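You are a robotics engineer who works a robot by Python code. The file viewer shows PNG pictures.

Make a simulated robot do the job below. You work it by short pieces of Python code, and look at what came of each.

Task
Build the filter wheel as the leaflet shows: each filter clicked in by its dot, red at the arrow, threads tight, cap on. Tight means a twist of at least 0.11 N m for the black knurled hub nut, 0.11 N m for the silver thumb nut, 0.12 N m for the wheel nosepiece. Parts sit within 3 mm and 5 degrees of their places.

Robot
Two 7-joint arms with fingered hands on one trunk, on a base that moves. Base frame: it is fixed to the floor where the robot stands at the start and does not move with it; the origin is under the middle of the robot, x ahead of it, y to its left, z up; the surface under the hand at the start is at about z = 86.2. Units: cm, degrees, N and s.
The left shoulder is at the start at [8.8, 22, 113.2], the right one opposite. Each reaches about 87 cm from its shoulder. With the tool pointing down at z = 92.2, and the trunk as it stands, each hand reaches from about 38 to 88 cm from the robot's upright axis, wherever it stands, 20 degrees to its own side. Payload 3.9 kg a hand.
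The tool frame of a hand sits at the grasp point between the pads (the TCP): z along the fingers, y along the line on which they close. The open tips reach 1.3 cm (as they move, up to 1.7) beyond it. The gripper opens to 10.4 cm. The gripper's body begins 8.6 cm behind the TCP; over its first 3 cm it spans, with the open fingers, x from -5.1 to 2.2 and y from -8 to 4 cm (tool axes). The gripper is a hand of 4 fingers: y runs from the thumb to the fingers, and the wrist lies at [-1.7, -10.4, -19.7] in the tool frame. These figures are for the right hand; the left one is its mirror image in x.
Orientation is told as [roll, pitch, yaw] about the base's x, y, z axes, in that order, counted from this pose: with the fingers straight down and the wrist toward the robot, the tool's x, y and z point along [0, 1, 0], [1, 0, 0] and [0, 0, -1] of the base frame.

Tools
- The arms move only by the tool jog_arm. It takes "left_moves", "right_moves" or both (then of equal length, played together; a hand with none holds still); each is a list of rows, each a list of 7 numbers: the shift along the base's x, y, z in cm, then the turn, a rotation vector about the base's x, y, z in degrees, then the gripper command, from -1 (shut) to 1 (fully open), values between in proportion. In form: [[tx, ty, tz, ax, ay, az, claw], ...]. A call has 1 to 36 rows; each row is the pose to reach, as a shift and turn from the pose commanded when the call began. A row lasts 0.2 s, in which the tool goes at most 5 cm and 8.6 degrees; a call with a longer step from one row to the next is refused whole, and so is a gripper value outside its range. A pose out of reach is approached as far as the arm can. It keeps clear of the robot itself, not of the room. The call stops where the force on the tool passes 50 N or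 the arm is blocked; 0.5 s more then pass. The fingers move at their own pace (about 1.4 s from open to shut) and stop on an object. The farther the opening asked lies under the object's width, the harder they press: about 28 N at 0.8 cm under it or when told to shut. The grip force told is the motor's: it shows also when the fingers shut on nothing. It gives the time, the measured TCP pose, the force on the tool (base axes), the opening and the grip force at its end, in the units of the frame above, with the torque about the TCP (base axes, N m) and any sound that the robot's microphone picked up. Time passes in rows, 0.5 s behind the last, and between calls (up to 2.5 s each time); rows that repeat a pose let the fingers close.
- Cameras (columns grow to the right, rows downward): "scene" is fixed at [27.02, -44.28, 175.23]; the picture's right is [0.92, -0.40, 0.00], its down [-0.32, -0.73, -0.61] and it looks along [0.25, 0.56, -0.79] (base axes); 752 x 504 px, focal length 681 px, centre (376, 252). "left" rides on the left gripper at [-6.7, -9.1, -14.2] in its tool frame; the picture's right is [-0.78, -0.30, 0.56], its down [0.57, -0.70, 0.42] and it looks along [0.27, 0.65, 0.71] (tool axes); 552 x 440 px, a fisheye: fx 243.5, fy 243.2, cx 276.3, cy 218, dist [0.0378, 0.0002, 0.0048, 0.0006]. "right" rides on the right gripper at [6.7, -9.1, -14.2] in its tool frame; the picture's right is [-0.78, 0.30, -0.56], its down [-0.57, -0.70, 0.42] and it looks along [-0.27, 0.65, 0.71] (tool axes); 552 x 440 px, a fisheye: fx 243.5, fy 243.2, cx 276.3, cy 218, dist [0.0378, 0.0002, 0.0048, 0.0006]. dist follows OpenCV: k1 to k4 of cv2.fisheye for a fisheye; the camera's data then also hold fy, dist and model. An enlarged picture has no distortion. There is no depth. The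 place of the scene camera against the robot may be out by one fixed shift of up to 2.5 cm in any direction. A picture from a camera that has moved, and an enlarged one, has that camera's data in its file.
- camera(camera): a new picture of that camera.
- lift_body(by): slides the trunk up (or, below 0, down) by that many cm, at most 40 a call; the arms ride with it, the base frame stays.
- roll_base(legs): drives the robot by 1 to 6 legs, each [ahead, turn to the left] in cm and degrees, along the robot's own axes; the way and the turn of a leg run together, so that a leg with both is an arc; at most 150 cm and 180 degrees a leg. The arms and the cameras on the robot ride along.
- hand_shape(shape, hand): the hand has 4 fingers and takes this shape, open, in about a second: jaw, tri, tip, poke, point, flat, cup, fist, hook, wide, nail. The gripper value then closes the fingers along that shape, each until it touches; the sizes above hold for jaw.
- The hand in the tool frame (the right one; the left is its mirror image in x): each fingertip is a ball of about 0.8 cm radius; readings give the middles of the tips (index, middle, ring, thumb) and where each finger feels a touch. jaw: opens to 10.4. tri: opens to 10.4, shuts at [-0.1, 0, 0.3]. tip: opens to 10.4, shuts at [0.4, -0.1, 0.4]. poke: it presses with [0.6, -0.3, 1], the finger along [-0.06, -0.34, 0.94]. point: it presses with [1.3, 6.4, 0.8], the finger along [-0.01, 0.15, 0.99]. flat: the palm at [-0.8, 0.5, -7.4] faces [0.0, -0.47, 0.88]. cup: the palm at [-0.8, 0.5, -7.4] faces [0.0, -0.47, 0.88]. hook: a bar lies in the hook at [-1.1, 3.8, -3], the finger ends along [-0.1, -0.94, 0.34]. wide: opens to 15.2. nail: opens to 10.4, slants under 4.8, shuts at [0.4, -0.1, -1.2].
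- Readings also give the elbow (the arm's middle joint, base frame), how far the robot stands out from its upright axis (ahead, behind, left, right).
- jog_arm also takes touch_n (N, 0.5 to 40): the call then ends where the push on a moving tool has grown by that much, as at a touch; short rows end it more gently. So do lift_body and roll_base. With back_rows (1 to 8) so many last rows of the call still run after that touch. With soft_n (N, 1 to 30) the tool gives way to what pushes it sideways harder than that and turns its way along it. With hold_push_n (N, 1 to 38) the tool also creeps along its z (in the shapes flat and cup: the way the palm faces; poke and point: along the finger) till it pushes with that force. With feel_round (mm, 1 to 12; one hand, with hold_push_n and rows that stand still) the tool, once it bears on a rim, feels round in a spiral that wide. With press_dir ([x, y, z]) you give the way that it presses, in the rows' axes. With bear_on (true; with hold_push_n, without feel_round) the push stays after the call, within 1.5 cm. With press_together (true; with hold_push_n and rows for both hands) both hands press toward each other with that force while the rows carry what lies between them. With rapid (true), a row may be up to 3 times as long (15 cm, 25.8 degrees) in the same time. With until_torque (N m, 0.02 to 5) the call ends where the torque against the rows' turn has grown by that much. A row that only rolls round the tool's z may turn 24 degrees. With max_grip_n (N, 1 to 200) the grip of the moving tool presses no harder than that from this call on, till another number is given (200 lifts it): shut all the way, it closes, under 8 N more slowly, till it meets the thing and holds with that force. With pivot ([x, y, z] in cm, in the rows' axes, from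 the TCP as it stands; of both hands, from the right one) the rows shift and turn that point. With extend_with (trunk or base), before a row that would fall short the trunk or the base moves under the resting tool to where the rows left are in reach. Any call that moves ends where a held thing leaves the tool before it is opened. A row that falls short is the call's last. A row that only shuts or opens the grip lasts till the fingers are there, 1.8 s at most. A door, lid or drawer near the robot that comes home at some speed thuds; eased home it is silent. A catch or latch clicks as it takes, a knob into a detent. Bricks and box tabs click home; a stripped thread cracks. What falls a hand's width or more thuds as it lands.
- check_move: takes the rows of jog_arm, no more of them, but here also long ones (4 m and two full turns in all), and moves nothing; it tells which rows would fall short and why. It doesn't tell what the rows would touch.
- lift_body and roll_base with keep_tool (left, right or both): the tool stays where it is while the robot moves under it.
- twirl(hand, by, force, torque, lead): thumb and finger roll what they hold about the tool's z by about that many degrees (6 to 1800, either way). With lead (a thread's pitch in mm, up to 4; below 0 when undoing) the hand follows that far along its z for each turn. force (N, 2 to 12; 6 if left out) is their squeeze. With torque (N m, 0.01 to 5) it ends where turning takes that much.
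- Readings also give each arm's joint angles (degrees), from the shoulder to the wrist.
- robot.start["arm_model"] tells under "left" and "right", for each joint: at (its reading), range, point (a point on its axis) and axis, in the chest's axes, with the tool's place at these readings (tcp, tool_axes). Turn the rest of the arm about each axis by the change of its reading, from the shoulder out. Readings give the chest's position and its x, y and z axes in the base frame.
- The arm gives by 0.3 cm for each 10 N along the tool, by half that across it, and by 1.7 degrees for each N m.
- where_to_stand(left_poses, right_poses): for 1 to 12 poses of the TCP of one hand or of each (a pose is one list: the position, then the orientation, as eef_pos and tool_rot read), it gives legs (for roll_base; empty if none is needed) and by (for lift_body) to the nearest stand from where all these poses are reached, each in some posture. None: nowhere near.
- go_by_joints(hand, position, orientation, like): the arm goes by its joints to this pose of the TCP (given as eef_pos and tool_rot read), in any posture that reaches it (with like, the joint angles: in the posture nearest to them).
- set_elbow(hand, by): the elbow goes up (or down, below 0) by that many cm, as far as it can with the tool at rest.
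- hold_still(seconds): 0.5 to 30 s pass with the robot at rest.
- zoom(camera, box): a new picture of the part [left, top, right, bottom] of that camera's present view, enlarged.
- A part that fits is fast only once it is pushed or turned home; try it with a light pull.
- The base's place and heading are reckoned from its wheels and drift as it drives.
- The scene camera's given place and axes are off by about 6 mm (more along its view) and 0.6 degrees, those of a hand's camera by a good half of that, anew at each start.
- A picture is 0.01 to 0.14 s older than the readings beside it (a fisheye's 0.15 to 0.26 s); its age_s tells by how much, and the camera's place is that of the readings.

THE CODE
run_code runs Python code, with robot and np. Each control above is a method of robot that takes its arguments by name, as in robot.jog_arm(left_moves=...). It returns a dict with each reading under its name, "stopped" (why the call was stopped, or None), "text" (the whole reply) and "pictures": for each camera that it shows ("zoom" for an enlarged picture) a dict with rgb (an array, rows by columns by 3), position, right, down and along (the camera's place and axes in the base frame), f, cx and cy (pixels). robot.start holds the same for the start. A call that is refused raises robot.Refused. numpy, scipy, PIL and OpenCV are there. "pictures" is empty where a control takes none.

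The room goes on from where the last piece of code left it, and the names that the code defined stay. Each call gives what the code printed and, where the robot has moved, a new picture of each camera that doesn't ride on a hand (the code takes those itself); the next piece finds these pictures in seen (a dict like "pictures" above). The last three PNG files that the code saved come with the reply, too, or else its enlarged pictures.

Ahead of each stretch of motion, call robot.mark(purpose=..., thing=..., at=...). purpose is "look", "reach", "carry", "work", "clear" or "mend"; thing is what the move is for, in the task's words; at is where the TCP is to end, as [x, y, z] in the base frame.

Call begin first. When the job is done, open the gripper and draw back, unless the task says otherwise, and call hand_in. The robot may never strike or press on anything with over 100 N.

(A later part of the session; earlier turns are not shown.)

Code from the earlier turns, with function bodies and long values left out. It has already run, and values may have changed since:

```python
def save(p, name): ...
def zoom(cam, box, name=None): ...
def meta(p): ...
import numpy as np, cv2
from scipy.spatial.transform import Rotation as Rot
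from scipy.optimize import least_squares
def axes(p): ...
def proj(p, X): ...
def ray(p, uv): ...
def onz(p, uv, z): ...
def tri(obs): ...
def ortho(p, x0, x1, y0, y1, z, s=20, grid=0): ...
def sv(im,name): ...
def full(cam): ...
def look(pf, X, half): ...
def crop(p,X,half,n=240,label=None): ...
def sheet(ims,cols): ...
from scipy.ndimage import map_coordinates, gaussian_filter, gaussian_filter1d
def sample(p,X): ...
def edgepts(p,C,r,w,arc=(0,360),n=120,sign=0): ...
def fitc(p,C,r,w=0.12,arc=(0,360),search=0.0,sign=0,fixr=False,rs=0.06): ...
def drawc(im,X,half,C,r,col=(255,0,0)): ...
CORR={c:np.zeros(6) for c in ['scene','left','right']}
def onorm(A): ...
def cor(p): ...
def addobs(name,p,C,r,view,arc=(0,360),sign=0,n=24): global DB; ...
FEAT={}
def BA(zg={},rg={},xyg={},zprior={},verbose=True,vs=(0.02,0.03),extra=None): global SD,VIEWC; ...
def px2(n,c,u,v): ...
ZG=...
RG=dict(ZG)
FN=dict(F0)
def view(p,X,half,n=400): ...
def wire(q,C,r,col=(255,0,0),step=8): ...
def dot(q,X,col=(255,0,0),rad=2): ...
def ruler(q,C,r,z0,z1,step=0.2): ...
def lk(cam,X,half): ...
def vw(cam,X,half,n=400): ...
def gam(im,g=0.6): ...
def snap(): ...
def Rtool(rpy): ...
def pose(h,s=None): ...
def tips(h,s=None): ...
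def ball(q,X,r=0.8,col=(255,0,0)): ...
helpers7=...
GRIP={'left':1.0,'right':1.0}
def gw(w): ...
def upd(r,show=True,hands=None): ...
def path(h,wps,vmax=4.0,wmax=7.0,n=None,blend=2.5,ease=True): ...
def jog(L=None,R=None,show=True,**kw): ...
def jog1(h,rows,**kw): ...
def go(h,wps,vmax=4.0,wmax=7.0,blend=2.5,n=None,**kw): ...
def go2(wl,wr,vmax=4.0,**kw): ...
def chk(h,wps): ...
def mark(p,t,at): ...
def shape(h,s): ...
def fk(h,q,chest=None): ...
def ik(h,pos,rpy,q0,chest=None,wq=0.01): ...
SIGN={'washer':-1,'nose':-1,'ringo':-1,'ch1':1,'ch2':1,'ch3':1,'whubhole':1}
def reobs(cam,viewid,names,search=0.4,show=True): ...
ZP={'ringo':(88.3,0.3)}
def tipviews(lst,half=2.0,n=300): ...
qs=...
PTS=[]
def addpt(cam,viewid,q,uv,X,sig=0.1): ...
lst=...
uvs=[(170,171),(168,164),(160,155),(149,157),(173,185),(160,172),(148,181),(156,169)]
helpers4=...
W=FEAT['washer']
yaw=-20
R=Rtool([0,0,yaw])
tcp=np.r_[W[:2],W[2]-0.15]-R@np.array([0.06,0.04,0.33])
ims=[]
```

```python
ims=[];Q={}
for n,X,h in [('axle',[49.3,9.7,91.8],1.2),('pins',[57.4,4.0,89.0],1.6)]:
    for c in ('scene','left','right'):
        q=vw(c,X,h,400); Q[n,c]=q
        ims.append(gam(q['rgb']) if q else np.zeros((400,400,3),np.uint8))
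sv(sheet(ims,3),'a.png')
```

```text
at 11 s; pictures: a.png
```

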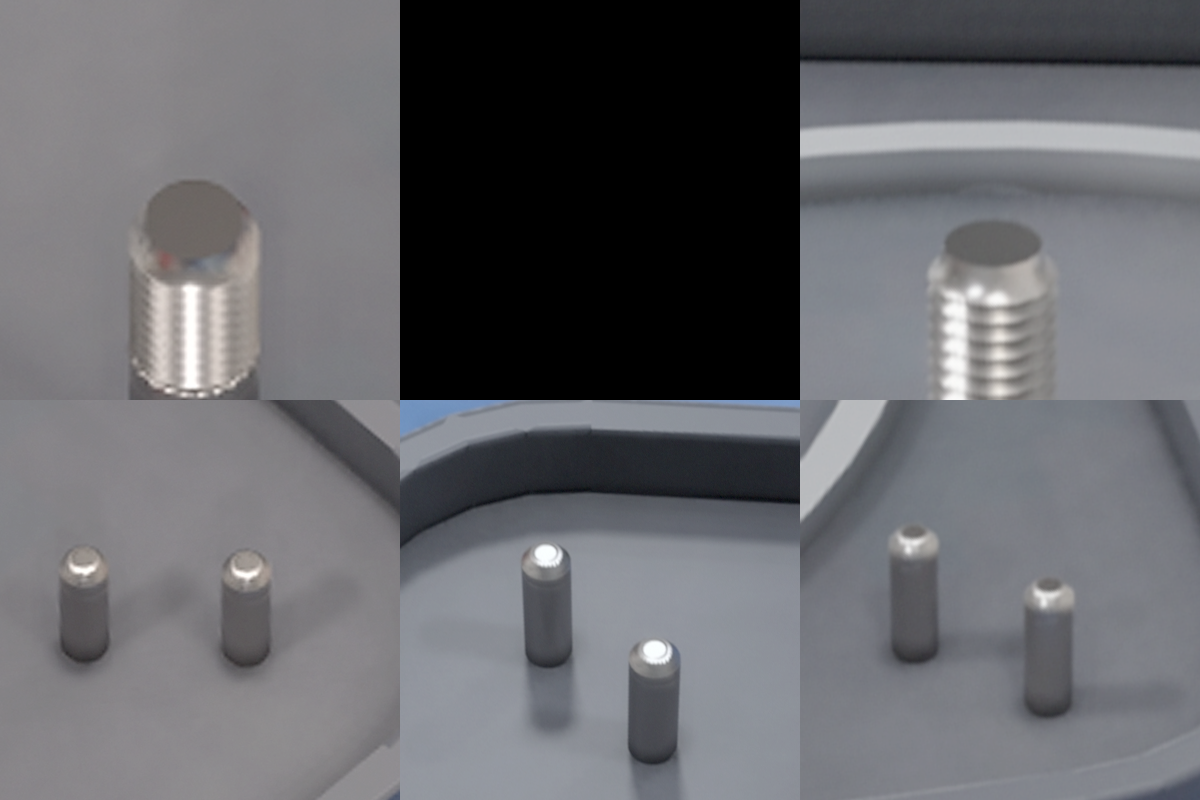

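```python
AX,e=tri([(Q['axle','scene'],(195,218)),(Q['axle','right'],(193,243))]); print('axle top',AX.round(3),np.round(e,3))
P1,e=tri([(Q['pins','scene'],(84,155)),(Q['pins','left'],(255,249)),(Q['pins','right'],(113,131))]); print('pin inner',P1.round(3),np.round(e,3))
P2,e=tri([(Q['pins','scene'],(247,159)),(Q['pins','left'],(146,153)),(Q['pins','right'],(249,184))]); print('pin outer',P2.round(3),np.round(e,3))
B1,e=tri([(Q['pins','scene'],(85,242)),(Q['pins','left'],(253,345)),(Q['pins','right'],(115,247))]); print('pin inner base',B1.round(3),np.round(e,3))
print(np.linalg.norm(P2-P1), np.degrees(np.arctan2(*(P2-P1)[1::-1])), np.degrees(np.arctan2(*((P2+P1)/2-AX)[1::-1])), np.linalg.norm((P1-AX)[:2]))
# ring, studs
ims=[]
for n,X in [('s1',[55.8,18.7,92]),('s2',[40.4,15.8,92]),('s3',[43.3,0.5,92])]:
    for c in ('scene','left','right'):
        q=vw(c,X,1.8,300); Q[n,c]=q
        ims.append(gam(q['rgb'],0.8) if q else np.zeros((300,300,3),np.uint8))
sv(sheet(ims,3),'a.png')
```

```text
axle top [49.274  9.765 91.492] [0.038 0.038]
pin inner [56.745  4.639 89.288] [0.051 0.05  0.063]
pin outer [57.825  3.911 89.291] [0.049 0.055 0.067]
pin inner base [56.741  4.637 88.083] [0.04  0.046 0.048]
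1.3028226029747119 -33.987517176710604 -34.42304143896551 9.06048611268828
at 11 s; pictures: a.png
```

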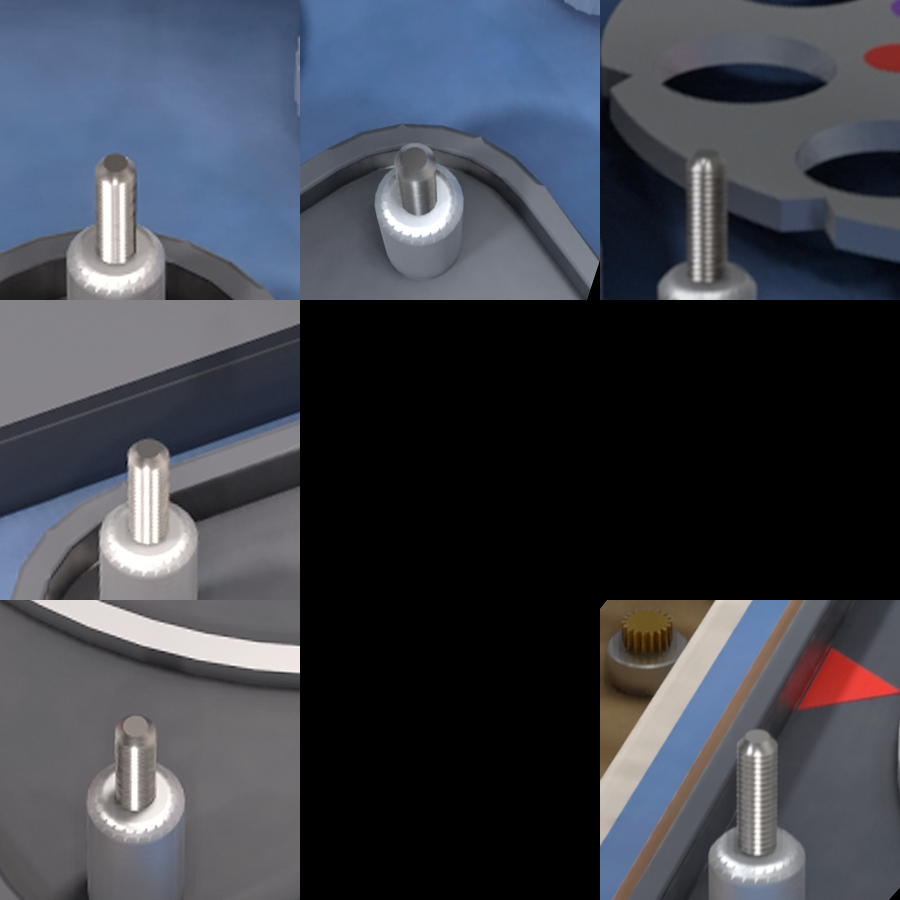

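```python
S1,e=tri([(Q['s1','scene'],(115,162)),(Q['s1','left'],(114,157)),(Q['s1','right'],(108,154))]); print(S1.round(2),np.round(e,3))
S3,e=tri([(Q['s3','scene'],(135,124)),(Q['s3','right'],(158,135))]); print(S3.round(2),np.round(e,3))
S2=onz(Q['s2','scene'],np.array([149,147.]),(S1[2]+S3[2])/2); print(S2.round(2))
o,R=pose('left'); off=np.array([0.06,-0.12,0.33])
t=np.r_[AX[:2],AX[2]+0.65]-R@off
mark('carry','washer',t)
go('left',[(o+[0,0,2.0],),(o+[-2,-1.5,7.5],),(t+[1.5,0.8,2.8],),(t,)],vmax=3.2)
snap()
ims=[]
for c in ('scene','left','right'):
    q=vw(c,AX+[0,0,0.5],3.5,400); Q['w',c]=q
    ims.append(gam(q['rgb'],0.8))
sv(sheet(ims,3),'a.png')
```

```text
[55.35 18.8  91.91] [0.032 0.04  0.057]
[43.24  0.87 92.  ] [0.031 0.031]
[40.41 15.88 91.95]
t=13.7 stopped: None ["left joints allow a turn about the tool's z of: [230.0, -100.0]"]
  left [49.24, 9.6, 92.52] [0.0, 0.1, -20.0] F [0.3, -1.0, -1.0] T [0.0, 0.01, 0.03] w 3.37 gf 7.6
     left_fingertips: [[-0.91, 2.37, 0.37], [1.1, 2.27, 0.44], [3.02, -0.39, -6.39], [-0.02, -2.67, 0.39]]
     left_touch: [[-0.68, 1.75, 0.27], [0.86, 1.67, 0.31], -, [-0.02, -1.97, 0.24]]
     left_joint angles: [34.3, 55.0, -38.5, 137.4, 41.1, -85.0, 50.8]
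at 14 s; pictures: scene, a.png
```

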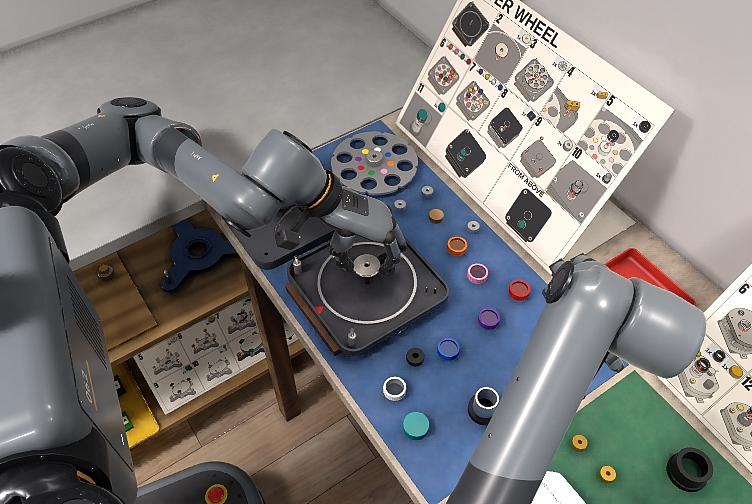

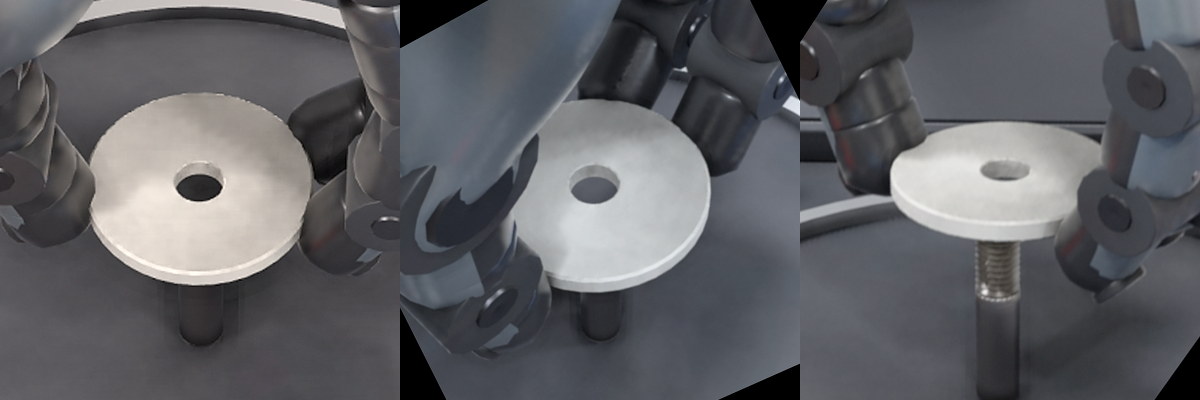

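```python
helpers10=r'''
def basis(n):
    n=np.asarray(n,float); n=n/np.linalg.norm(n); a=np.array([1.,0,0])-n[0]*n; a/=np.linalg.norm(a); return a,np.cross(n,a),n
def fit3(views,C,r,tilt=(0,0),w=0.15,sign=0,fixr=True,iters=4,n=90,mask=None,tiltsig=10,verbose=True):
    """circle in space from several pictures; tilt = normal's (x,y) part"""
    x=np.r_[C,tilt,r].astype(float); ang=np.radians(np.arange(n)*360/n)
    for it in range(iters):
        a,b,nn=basis([x[3],x[4],1]); data=[]
        for vi,p in enumerate(views):
            rr=np.linspace(x[5]-w,x[5]+w,41); dirs=np.cos(ang)[:,None]*a+np.sin(ang)[:,None]*b
            X=x[:3]+dirs[:,None]*rr[None,:,None]
            v=gaussian_filter1d(sample(p,X),1.3,axis=1,mode='nearest'); g=np.gradient(v,axis=1)
            g=np.clip(sign*g.sum(-1),0,None) if sign else np.linalg.norm(g,axis=-1)
            k=g[:,1:-1].argmax(1)+1; i=np.arange(n); gm=g[i,k]; ok=(gm>0.25*np.percentile(gm,75))&(k>1)&(k<39)
            if mask and mask[vi] is not None: ok&=mask[vi](np.degrees(ang))
            P=X[i,k][ok]; d=P-p['position']; data.append((np.array(p['position']),d/np.linalg.norm(d,axis=1,keepdims=True)))
        def f(y,full=False):
            a,b,nn=basis([y[3],y[4],1]); out=[]
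            for o,d in data:
                P=o+d*(((y[:3]-o)@nn)/(d@nn))[:,None]; out.append(np.linalg.norm(P-y[:3],axis=1)-y[5])
            if full: return out
            return np.r_[np.concatenate(out),(y[5]-r)*(10 if fixr else 0.01),(y[3:5]-np.array(tilt))*0.02/np.radians(tiltsig)]
        x=least_squares(f,x,loss='cauchy',f_scale=0.012).x; w=max(w*0.6,0.05)
    res=f(x,True)
    if verbose: print('C',x[:3].round(3),'tilt deg',np.degrees(x[3:5]).round(1),'r',round(x[5],3),'inliers',[(int((np.abs(e)<0.02).sum()),len(e)) for e in res])
    return x
def wire3(q,x,col=(255,0,0),dz=0,r=None,step=4):
    a,b,nn=basis([x[3],x[4],1]); t=np.radians(np.arange(0,360,step))[:,None]
    for u,v in proj(q,x[:3]+dz*nn+(r or x[5])*(np.cos(t)*a+np.sin(t)*b)):
        if 0<=u<q['rgb'].shape[1]-1 and 0<=v<q['rgb'].shape[0]-1: q['rgb'][int(round(v)),int(round(u))]=col
    return q
def lateral(qs,uv_part,uv_target,z=None):
    """xy offset of the part from the target's upright axis, from sideways offsets in upright views"""
    A=[];b=[]
    for q,a,t in zip(qs,uv_part,uv_target):
        D=q['dist0']; A.append(q['right'][:2]); b.append((a-t)/q['f']*D)
    A=np.array(A);b=np.array(b); x=np.linalg.lstsq(A,b,rcond=None)[0]; return x,A@x-b
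_view=view
def view(p,X,half,n=400):
    q=_view(p,X,half,n); q['dist0']=float(np.linalg.norm(np.asarray(X)-p['position'])); return q
'''
open('helpers10.py','w').write(helpers10); exec(helpers10)
CAMS=('scene','left','right')
ps=[lk(c,AX+[0,0,0.5],3) for c in CAMS]
C0,e=tri([(Q['w','scene'],(198.5,181)),(Q['w','left'],(194,183)),(Q['w','right'],(205,169))]); print(C0,e)
x=fit3(ps,C0,2.0,sign=-1,w=0.12)
ims=[];qs=[]
for p in ps:
    q=view(p,AX+[0,0,0.0],2.6,400); qs.append(q); wire3(q,x); wire3(q,x,r=0.43)
    for z in (88.1,89,90): wire(q,[AX[0],AX[1],z],0.4,(0,255,0),10)
    ims.append(gam(q['rgb'],0.8))
sv(sheet(ims,3),'a.png')
o,R=pose('left'); print('in tool',R.T@(x[:3]-o))
```

```text
[49.28742552  9.87076751 92.48640508] [0.04304376315361586, 0.041693991166863696, 0.07690157713635981]
C [49.254  9.797 92.475] tilt deg [-0.4 -2.5] r 1.938 inliers [(50, 85), (39, 59), (27, 48)]
in tool [ 0.18993797 -0.05418745  0.0445979 ]
at 14 s; pictures: a.png
```

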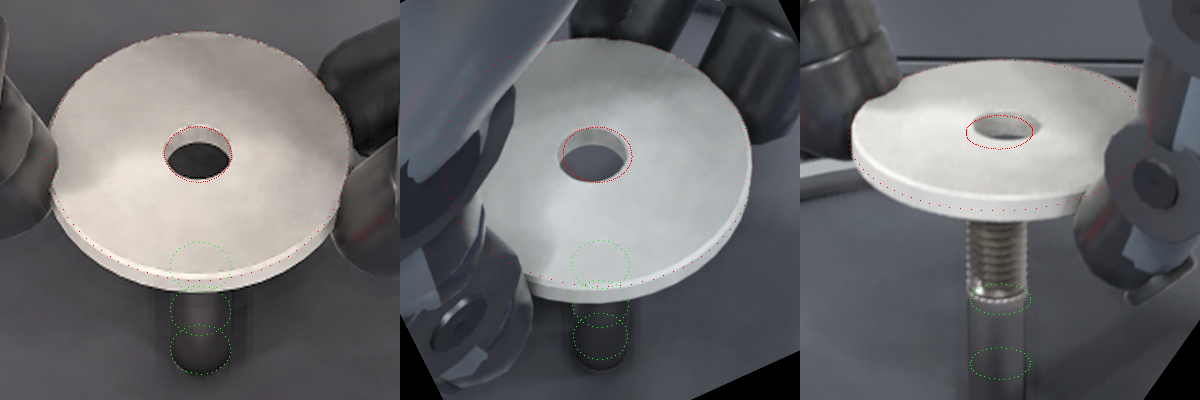

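```python
d,res=lateral(qs,[199.5,194.5,206],[200.5,201,197]); print(d,res)
o,R=pose('left'); t=np.r_[o[:2]-d,89.45]
mark('carry','washer',t)
dz=[-0.3,-0.6,-0.9,-1.2,-1.6,-2.1,-2.6,-2.9,t[2]-o[2]]
jog(L=[[-d[0],-d[1],z,0,0,0,-1] for z in dz],touch_n=3)
snap()
sv(sheet([gam(vw(c,[AX[0],AX[1],89.5],3.5,400)['rgb'],0.8) for c in CAMS],3),'a.png')
```

```text
[0.0691334  0.12514959] [ 0.02883319 -0.0165648  -0.02256102]
t=15.7 stopped: stopped in row 8 (left hand): the force on the tool changed by as much as was asked; the commanded pose now lies on the row's line, as far along as the tool got ["left joints allow a turn about the tool's z of: [230.0, -100.0]", "stopped in row 8 (left hand): the force on the tool changed by as much as was asked; the commanded pose now lies on the row's line, as far along as the tool got"]
  left [49.14, 9.61, 90.33] [0.1, 0.4, -20.1] F [-3.5, 1.5, -3.3] T [0.06, 0.03, -0.01] w 2.56 gf 8.3
     left_fingertips: [[-0.8, 1.83, 0.23], [1.06, 1.82, 0.32], [3.02, -0.39, -6.39], [-0.04, -2.36, 0.32]]
     left_touch: [[-0.78, 1.99, -0.74], [1.14, 1.85, -0.67], -, [0.04, -1.63, 0.08]]
     left_joint angles: [32.2, 54.7, -40.8, 136.6, 37.9, -82.8, 50.7]
at 16 s; pictures: scene, a.png
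```

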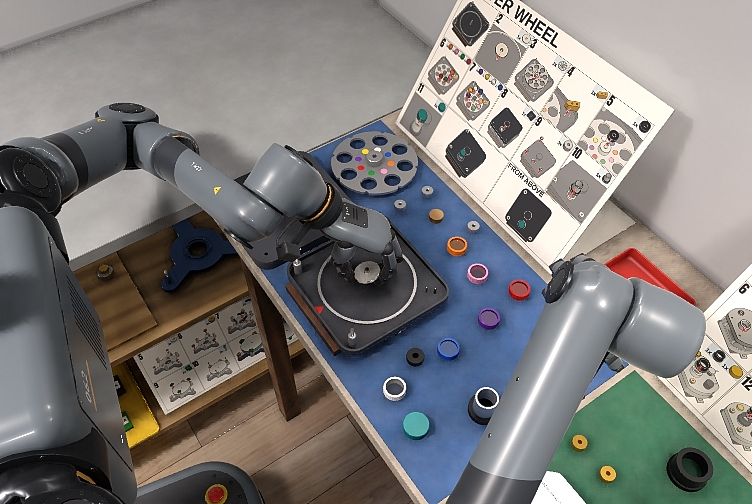

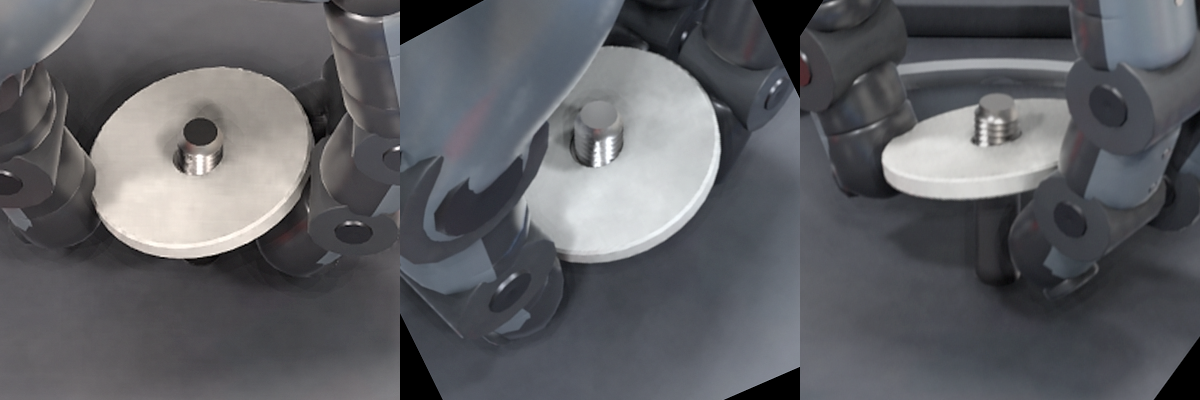

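```python
mark('clear','washer',pose('left')[0])
jog(L=[[0,0,0,0,0,0,gw(5.6)]])
snap()
sv(sheet([gam(vw(c,[AX[0],AX[1],89.5],3.5,400)['rgb'],0.8) for c in CAMS],3),'a.png')
```

```text
t=18.5 stopped: None ["left joints allow a turn about the tool's z of: [230.0, -100.0]"]
  left [48.83, 9.6, 89.98] [0.1, 0.4, -20.1] F [-0.1, -0.2, 0.6] T [0.0, -0.03, -0.01] w 5.51 gf 0.0
     left_mean force: [-0.43, -0.04, -0.12]
     left_fingertips: [[-1.04, 3.52, 0.35], [1.05, 3.59, 0.45], [2.98, -0.66, -5.41], [0.01, -3.69, 0.26]]
     left_joint angles: [31.6, 54.9, -40.9, 136.9, 37.4, -82.6, 50.8]
at 19 s; pictures: scene, a.png
```

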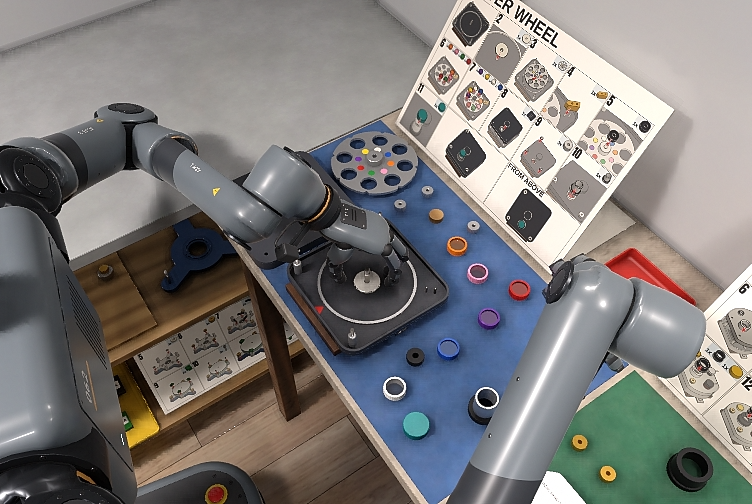

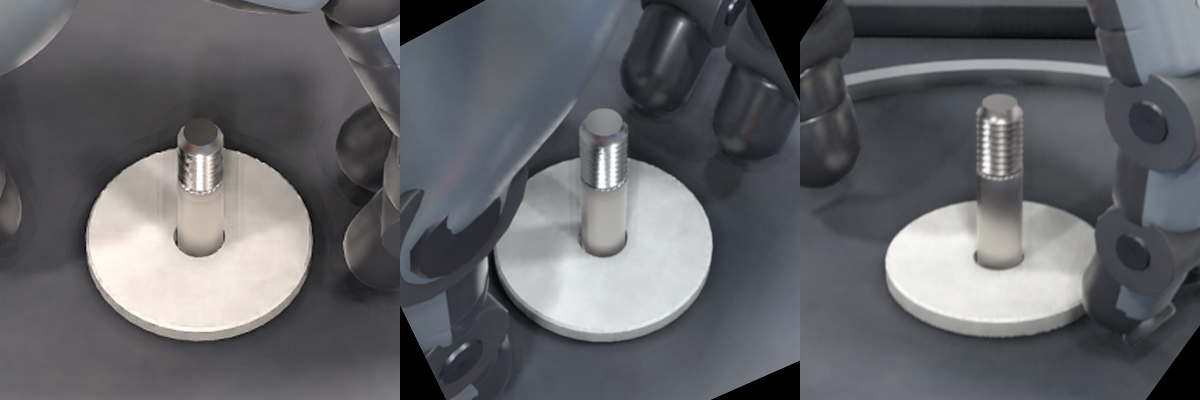

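```python
H=FEAT['whubhole']; print(H, [ (n,round(float(np.degrees(np.arctan2(*(FEAT['d'+n]-H)[1::-1]))),1)) for n in ['red','green','pink','orange','blue','yellow','purple']], FEAT['dred'])
o,R=pose('left'); yaw=-20; R=Rtool([0,0,yaw])
tcp=np.r_[H[:2],FEAT['dred'][2]+0.95]-R@np.array([0.1,-0.08,0.35]); print(tcp)
mark('reach','wheel',tcp)
go('left',[(o+[0,0,4.2],[0,0,yaw]),([53,17,96],None,gw(4.6)),(tcp+[-1,-2,5.5],None,gw(4.4)),(tcp+[0,0,2.6],),(tcp+[0,0,0.05],)],vmax=3.6,blend=2)
snap()
ims=[]
for c in CAMS:
    q=vw(c,H[:3],4,400)
    if q is None: continue
    q['rgb']=gam(q['rgb'],0.8)
    for t in tips('left'): ball(q,t,0.65)
    wire(q,H[:3],1.42,(0,255,0),3)
    ims.append(q['rgb'])
sv(sheet(ims,3),'a.png'); print(tips('left').round(2))
```

```text
[60.7622868  33.37163795 88.80454489  0.42120796] [('red', -169.3), ('green', -124.1), ('pink', -79.0), ('orange', -33.9), ('blue', 11.0), ('yellow', 100.7), ('purple', 145.5)] [57.91814202 32.8367701  87.52446669  0.59414878]
[60.8032602  33.25030707 88.82446669]
t=21.3 stopped: None ["left joints allow a turn about the tool's z of: [170.0, -160.0]"]
  left [61.27, 33.15, 89.18] [-0.2, -0.4, -19.8] F [-0.3, -1.0, -0.2] T [0.02, -0.02, 0.0] w 4.48 gf 0.1
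     left_fingertips: [[-1.0, 2.98, 0.43], [1.12, 3.07, 0.45], [2.98, -0.66, -5.41], [0.05, -3.2, 0.25]]
     left_joint angles: [23.3, 64.3, -16.9, 106.3, 63.7, -65.7, 10.5]
[[63.74 31.2  88.77]
 [64.54 33.16 88.75]
 [61.63 36.21 94.57]
 [58.28 34.28 88.91]]
at 21 s; pictures: scene, a.png
```

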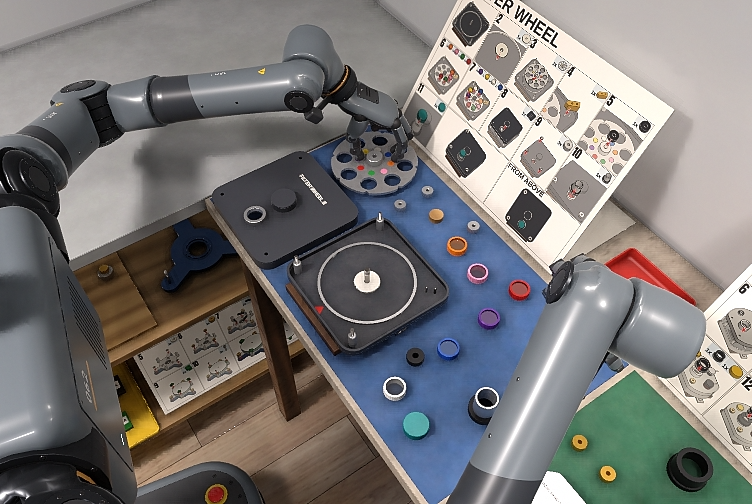

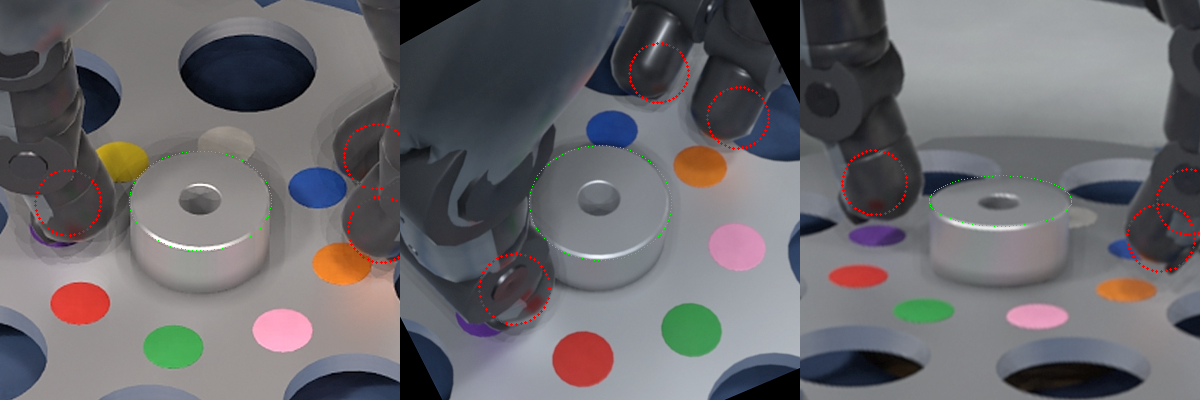

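```python
helpers11=r'''
CMD={h:pose(h) for h in ('left','right')}
def base(h):
    """pose that a zero shift is expected to give"""
    o,R=pose(h); c,Rc=CMD[h]
    if np.linalg.norm(o-c)<0.25 and np.degrees(Rot.from_matrix(R@Rc.T).magnitude())<0.5: return o,R
    return c,Rc
def jog(L=None,R=None,show=True,**kw):
    a={}
    if L is not None: a['left_moves']=np.round(np.asarray(L,float),4).tolist()
    if R is not None: a['right_moves']=np.round(np.asarray(R,float),4).tolist()
    r=robot.jog_arm(**a,**kw); hs=[h for h,m in(('left',L),('right',R)) if m is not None]
    upd(r,show,hs)
    for h,m in(('left',L),('right',R)):
        if m is None: continue
        last=np.asarray(m,float)[-1]; GRIP[h]=float(last[6])
        if r['stopped'] or any(k in kw for k in('hold_push_n','soft_n','pivot','feel_round')): CMD[h]=pose(h)
        else:
            c,Rc=CMD[h]; CMD[h]=(c+last[:3],Rot.from_rotvec(np.radians(last[3:6])).as_matrix()@Rc)
            if show: print('     off command',(pose(h)[0]-CMD[h][0]).round(2))
    return r
'''
helpers7=helpers7.replace("    o,R=pose(h); P=[o]","    o,R=base(h); P=[o]")
_g=dict(GRIP); exec(helpers7); GRIP.update(_g)
open('helpers7.py','w').write(helpers7); open('helpers11.py','w').write(helpers11); exec(helpers11)
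o,R=pose('left'); d=tcp-o; rv=np.degrees(Rot.from_matrix(Rtool([0,0,-20])@R.T).as_rotvec()); print(d,rv)
mark('reach','wheel',tcp)
jog(L=[np.r_[d,rv,gw(4.0)],np.r_[d,rv,gw(3.6)],np.r_[d,rv,-1],np.r_[d,rv,-1]],max_grip_n=18)
snap()
ims=[]
for c in CAMS:
    q=vw(c,H[:3],4,400); q['rgb']=gam(q['rgb'],0.8)
    wire(q,H[:3],1.42,(0,255,0),3); ims.append(q['rgb'])
sv(sheet(ims,3),'a.png'); print(tips('left').round(2))
```

```text
[-0.4667398   0.10030707 -0.35553331] [ 0.32420871  0.30803939 -0.19930085]
t=23.9 stopped: None ["left joints allow a turn about the tool's z of: [170.0, -160.0]"]
  left [60.8, 33.28, 89.02] [-0.1, -0.1, -20.1] F [-0.1, 1.6, 1.1] T [0.0, -0.04, 0.0] w 1.89 gf 12.9
     left_mean force: [0.12, 0.4, 0.21]
     left_fingertips: [[-0.85, 1.57, 0.45], [1.08, 1.28, 0.38], [3.04, -0.71, -5.98], [-0.02, -2.26, 0.33]]
     left_touch: [[-0.68, 1.03, 0.39], [0.8, 0.81, 0.39], -, [0.08, -1.56, 0.27]]
     left_joint angles: [22.4, 64.6, -16.6, 107.0, 63.8, -65.6, 10.4]
     off command [-0.    0.03  0.2 ]
[[61.98 31.94 88.57]
 [62.37 33.85 88.64]
 [61.17 36.39 94.99]
 [58.67 34.04 88.69]]
at 24 s; pictures: scene, a.png
```

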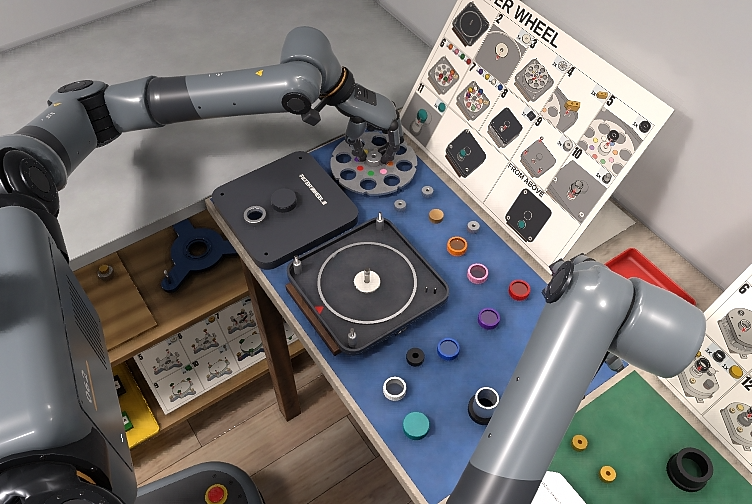

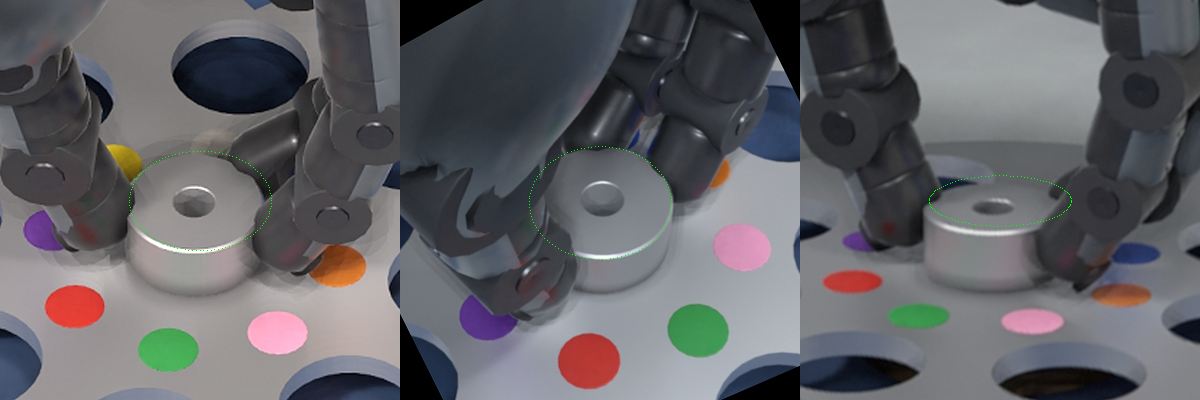

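```python
o,R=pose('left')
mark('carry','wheel',[49.3,9.8,94.3])
jog(L=[[0,0,z,0,0,0,-1] for z in (0.2,0.6,1.2,2.0,2.8,3.3)])
snap()
ims=[]
for c in CAMS:
    q=vw(c,H[:3]+[0,0,3],4,400); q['rgb']=gam(q['rgb'],0.8); ims.append(q['rgb'])
q=vw('right',H[:3]+[0,0,2],9,400); ims.append(gam(q['rgb'],0.8))
sv(sheet(ims,2),'a.png'); print(tips('left').round(2))
```

```text
t=25.5 stopped: None ["left joints allow a turn about the tool's z of: [170.0, -160.0]"]
  left [60.82, 33.38, 92.38] [-0.1, -0.1, -20.1] F [-0.3, 0.2, -2.3] T [-0.01, -0.02, 0.0] w 1.57 gf 18.2
     left_fingertips: [[-0.85, 1.57, 0.45], [1.14, 1.21, 0.4], [2.98, -0.43, -6.5], [0.01, -2.1, 0.35]]
     left_touch: [[-0.62, 1.19, 0.4], [0.76, 0.82, 0.43], -, [0.0, -1.57, 0.25]]
     left_joint angles: [24.8, 66.2, -14.7, 107.7, 66.6, -69.1, 10.9]
     off command [0.02 0.13 0.26]
[[62.   32.04 91.93]
 [62.35 34.03 91.98]
 [61.43 36.34 98.87]
 [58.85 34.11 92.03]]
at 26 s; pictures: scene, a.png
```

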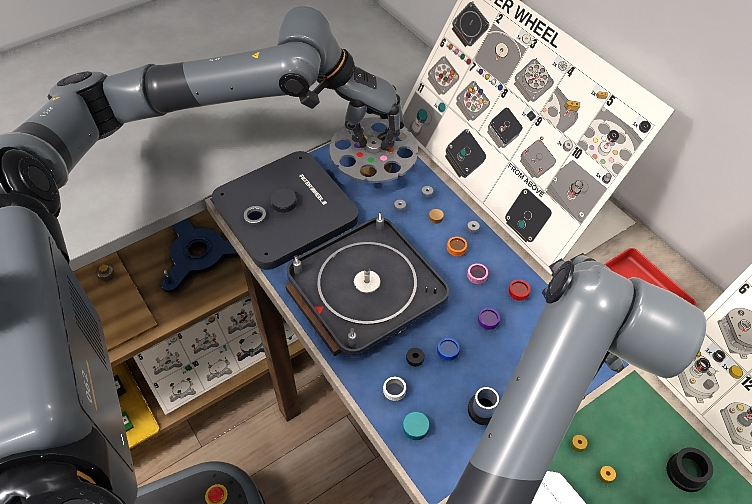

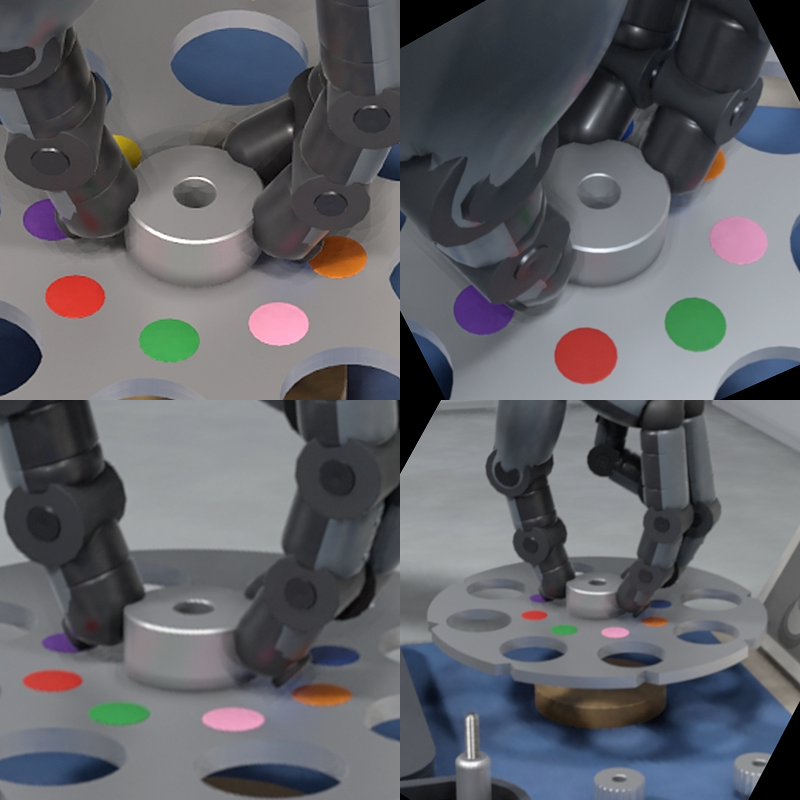

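```python
o,R=pose('left')
ps=[lk(c,H[:3]+[0,0,3.3],1.5) for c in CAMS]
x=fit3(ps,H[:3]+[-0.08,0.06,3.33],0.42,w=0.12,tiltsig=0.5)
offW=R.T@(x[:3]-o); print('hub hole in tool',offW)
t=np.r_[AX[:2],AX[2]+0.6+1.8]-R@offW
mark('carry','wheel',t)
go('left',[(o+[-1.0,-1.5,2.7],),(t+[1,2,1.1],),(t,)],vmax=2.8)
snap()
ims=[]
for c in CAMS:
    q=vw(c,AX+[0,0,1.0],4,400); q['rgb']=gam(q['rgb'],0.8); ims.append(q['rgb'])
q=vw('right',AX+[0,0,0],11,400); ims.append(gam(q['rgb'],0.8))
sv(sheet(ims,2),'a.png')
```

```text
C [60.723 33.387 92.11 ] tilt deg [ 0.1 -0.2] r 0.421 inliers [(17, 59), (79, 89), (40, 87)]
hub hole in tool [-0.02650201 -0.09378964  0.27005771]
t=28.4 stopped: None ["left joints allow a turn about the tool's z of: [230.0, -100.0]"]
  left [49.29, 9.89, 94.37] [-0.1, -0.1, -20.1] F [0.7, 0.1, -1.6] T [0.0, -0.01, 0.02] w 1.56 gf 17.9
     left_fingertips: [[-0.85, 1.57, 0.45], [1.08, 1.08, 0.38], [2.98, -0.43, -6.5], [-0.11, -2.11, 0.27]]
     left_touch: [[-0.67, 1.12, 0.4], [0.8, 0.7, 0.37], -, [-0.13, -1.6, 0.27]]
     left_joint angles: [35.6, 54.9, -35.9, 137.8, 43.9, -87.1, 50.4]
     off command [-0.08  0.13  0.21]
at 28 s; pictures: scene, a.png
```

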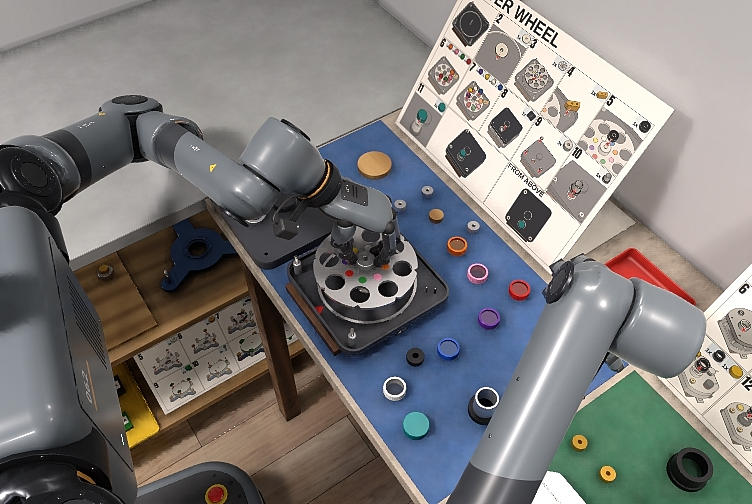

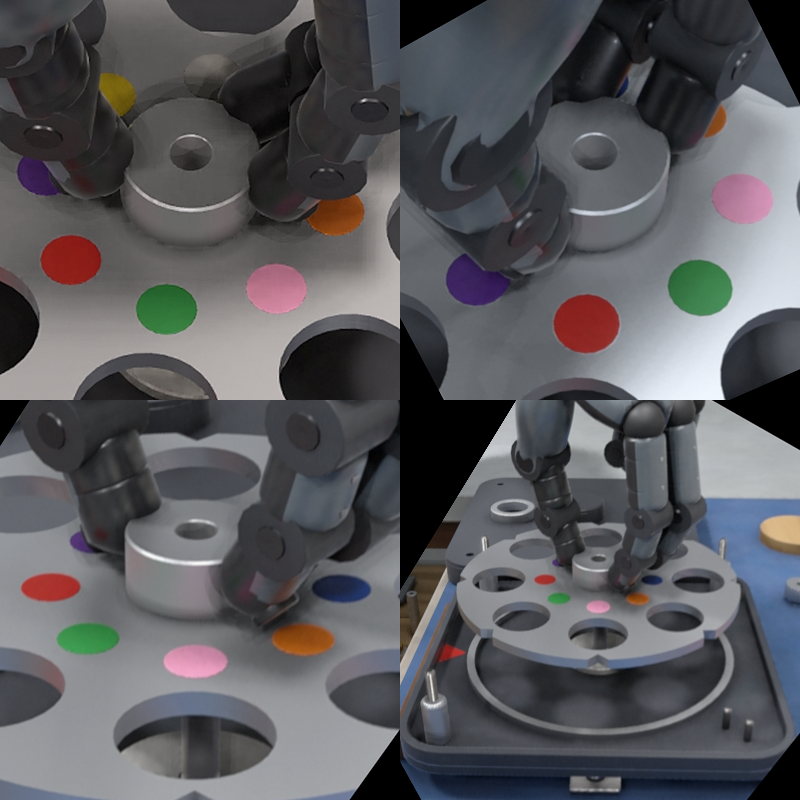

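```python
helpers12=r'''
ORDER=['red','green','pink','orange','blue','white','yellow','purple']
def cen(cam,X,r,search=0.3,sign=0,arc=(0,360)):
    p=lk(cam,X,r+search+0.4)
    if p is None: return None
    C,rr,e=fitc(p,X,r,search=search,sign=sign,arc=arc,rs=0.03)
    return p,proj(p,C),C,rr,e
def wheelpose(C,yaw,dots,cams,search=0.35):
    obs=[]
    for n in dots:
        a=np.radians(yaw+45*ORDER.index(n)); X=np.array(C)+RD*np.array([np.cos(a),np.sin(a),0])
        for c in cams:
            m=cen(c,X,0.594,search)
            if m and m[4]<0.012 and abs(m[3]-0.594)<0.03: obs.append((n,m[0],m[1],c))
    def f(x):
        R=Rot.from_euler('xyz',[x[3],x[4],0],degrees=True).as_matrix(); out=[]
        for n,p,uv,c in obs:
            a=np.radians(x[5]+45*ORDER.index(n)); X=x[:3]+R@(RD*np.array([np.cos(a),np.sin(a),0]))
            out.append(np.cross(X-p['position'],ray(p,uv)))
        return np.r_[np.concatenate(out),x[3:5]*0.001]
    s=least_squares(f,np.r_[C,0,0,yaw]); print('wheel',s.x.round(3),'rms',np.sqrt(np.mean(s.fun**2)).round(3),[(o[0],o[3][0]) for o in obs]); return s.x
'''
open('helpers12.py','w').write(helpers12); exec(helpers12)
D=np.array([FEAT['d'+n][:2] for n in ['red','green','pink','orange','blue','yellow','purple']])
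s=least_squares(lambda q: np.hypot(*(D-q[:2]).T)-q[2],[60.7,33.3,2.9]); RD=s.x[2]; print(s.x)
o,R=pose('left'); C=o+R@offW-[0,0,1.28]
x1=wheelpose(C,190.6,['red','green','pink'],['scene','right'])
x2=wheelpose(C,190.6,['red','green','pink'],['scene','left'])
x3=wheelpose(C,190.6,['red','green','pink'],CAMS); print(AX)
```

```text
[60.77010696 33.38435418  2.90415993]
wheel [ 49.133   9.911  92.705   1.171   0.17  192.917] rms 0.007 [('red', 's'), ('red', 'r'), ('green', 's'), ('green', 'r'), ('pink', 's'), ('pink', 'r')]
wheel [ 49.137   9.841  92.856   0.615  -0.034 192.894] rms 0.028 [('red', 's'), ('red', 'l'), ('green', 's'), ('green', 'l'), ('pink', 's'), ('pink', 'l')]
wheel [ 49.17    9.855  92.775   0.98   -0.058 192.75 ] rms 0.031 [('red', 's'), ('red', 'l'), ('red', 'r'), ('green', 's'), ('green', 'l'), ('green', 'r'), ('pink', 's'), ('pink', 'l'), ('pink', 'r')]
[49.27384703  9.76504361 91.4918316 ]
at 28 s; pictures: 309_zoom.png, 310_zoom.png, 311_zoom.png
```

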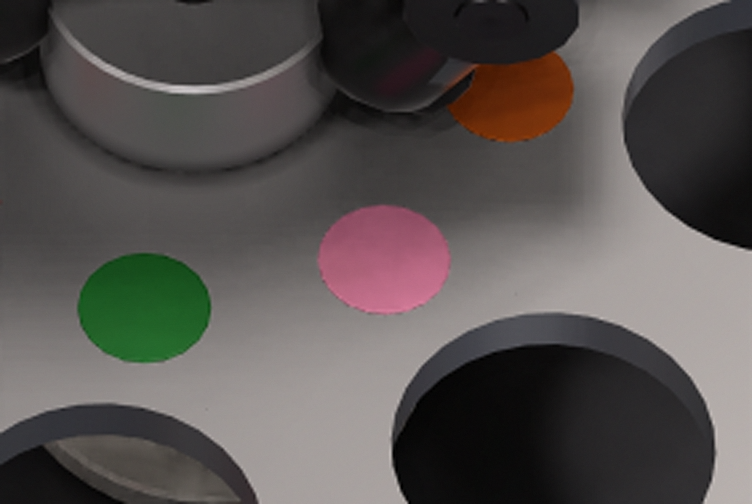

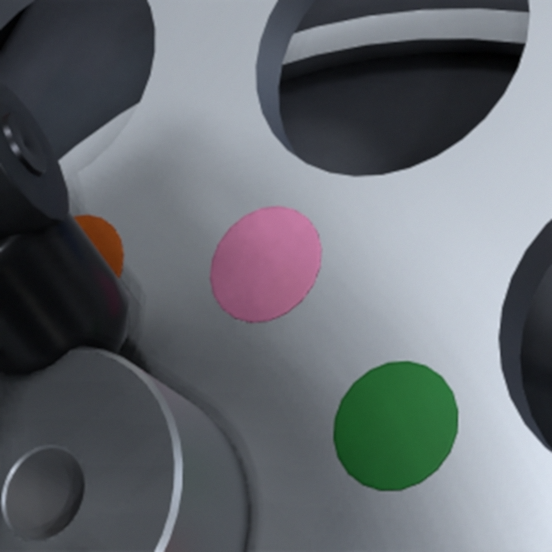

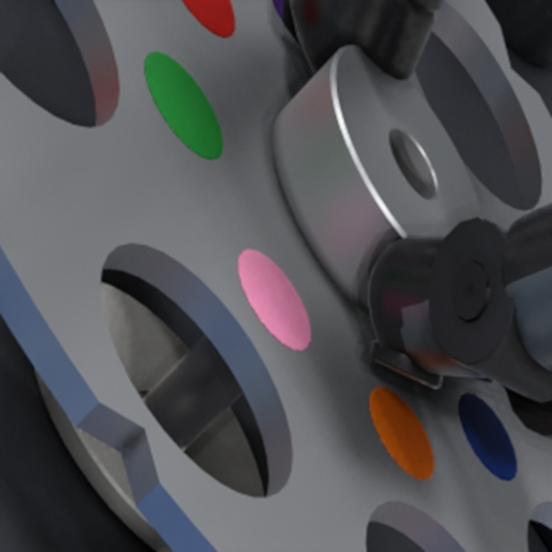

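```python
helpers13=r'''
VC={c:np.zeros(6) for c in CORR}
def cor(p):
    if p is None: return None
    q=dict(p); A=onorm(p.get('_A0',axes(p))); o=np.asarray(p.get('_o0',p['position']),float); k=CORR[p['cam']]+VC[p['cam']]
    q['_A0']=A; q['_o0']=o
    A2=Rot.from_rotvec(np.radians(k[3:])).as_matrix().T@A
    q['position']=o+k[:3]@A; q['right'],q['down'],q['along']=A2
    return q
def snap():
    for c in ('scene','left','right'): VC[c]=np.zeros(6); FN[c]=cor(full(c))
def reloc(cam,names,search=0.2,pts=()):
    VC[cam]=np.zeros(6); FN[cam]=cor(FN[cam]); obs=[]
    for n in names:
        f=FEAT[n]; m=cen(cam,f[:3],f[3],search,SIGN.get(n,0))
        if m and m[4]<0.009 and abs(m[3]-f[3])<0.03: obs.append((n,f[:3],axes(m[0])@ray(m[0],m[1])))
    for q,uv,X in pts: obs.append(('pt',np.array(X),axes(FN[cam])@ray(q,np.array(uv,float))))
    A=FN[cam]['_A0']; o=FN[cam]['_o0']
    def f(v):
        k=CORR[cam]+v; A2=Rot.from_rotvec(np.radians(k[3:])).as_matrix().T@A; pos=o+k[:3]@A
        return np.r_[np.concatenate([np.cross(X-pos,d@A2) for n,X,d in obs])/0.015,v[:3]/0.06,v[3:]/0.1]
    if not obs: print('reloc',cam,'nothing'); return
    s=least_squares(f,np.zeros(6),loss='soft_l1'); VC[cam]=s.x; FN[cam]=cor(FN[cam])
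    print('reloc',cam,s.x.round(3),'rms',(np.sqrt(np.mean(s.fun[:-6]**2))*0.015).round(3),[o_[0] for o_ in obs])
def noshow():
    sv(np.zeros((8,8,3),np.uint8),'none.png')
'''
open('helpers13.py','w').write(helpers13); exec(helpers13)
snap()
reloc('right',['orange','pink','red','purple','yellow','green','blue','white','hubnut','nose','nutC'])
reloc('left',['orange','pink','red','purple','blue','white','hubnut','cap','ch3'])
x1=wheelpose(C,192.9,['red','green','pink'],['scene','right'])
x2=wheelpose(C,192.9,['red','green','pink'],['scene','left'])
ims=[]
for n,X,h in [('pins',(P1+P2)/2,1.2),('s3',S3,0.8),('s1',S1,0.8),('s2',S2,0.8)]:
    for c in CAMS:
        q=vw(c,X,h,300); Q[n,c]=q
        ims.append(gam(q['rgb'],0.8) if q else np.zeros((300,300,3),np.uint8))
sv(sheet(ims,3),'a.png')
```

```text
reloc right [ 0.008 -0.057 -0.005 -0.007  0.052  0.092] rms 0.002 ['orange', 'pink', 'red', 'purple', 'yellow', 'green', 'blue', 'white', 'hubnut', 'nose']
reloc left [ 0.037  0.08   0.051 -0.03   0.061  0.061] rms 0.002 ['pink', 'red', 'purple', 'blue', 'white', 'hubnut']
wheel [ 49.135   9.861  92.814   1.083   0.125 192.777] rms 0.018 [('red', 's'), ('red', 'r'), ('green', 's'), ('green', 'r'), ('pink', 's'), ('pink', 'r')]
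wheel [ 49.142   9.895  92.736   0.58   -0.058 192.825] rms 0.012 [('red', 's'), ('red', 'l'), ('green', 's'), ('green', 'l'), ('pink', 's'), ('pink', 'l')]
at 28 s; pictures: a.png
```

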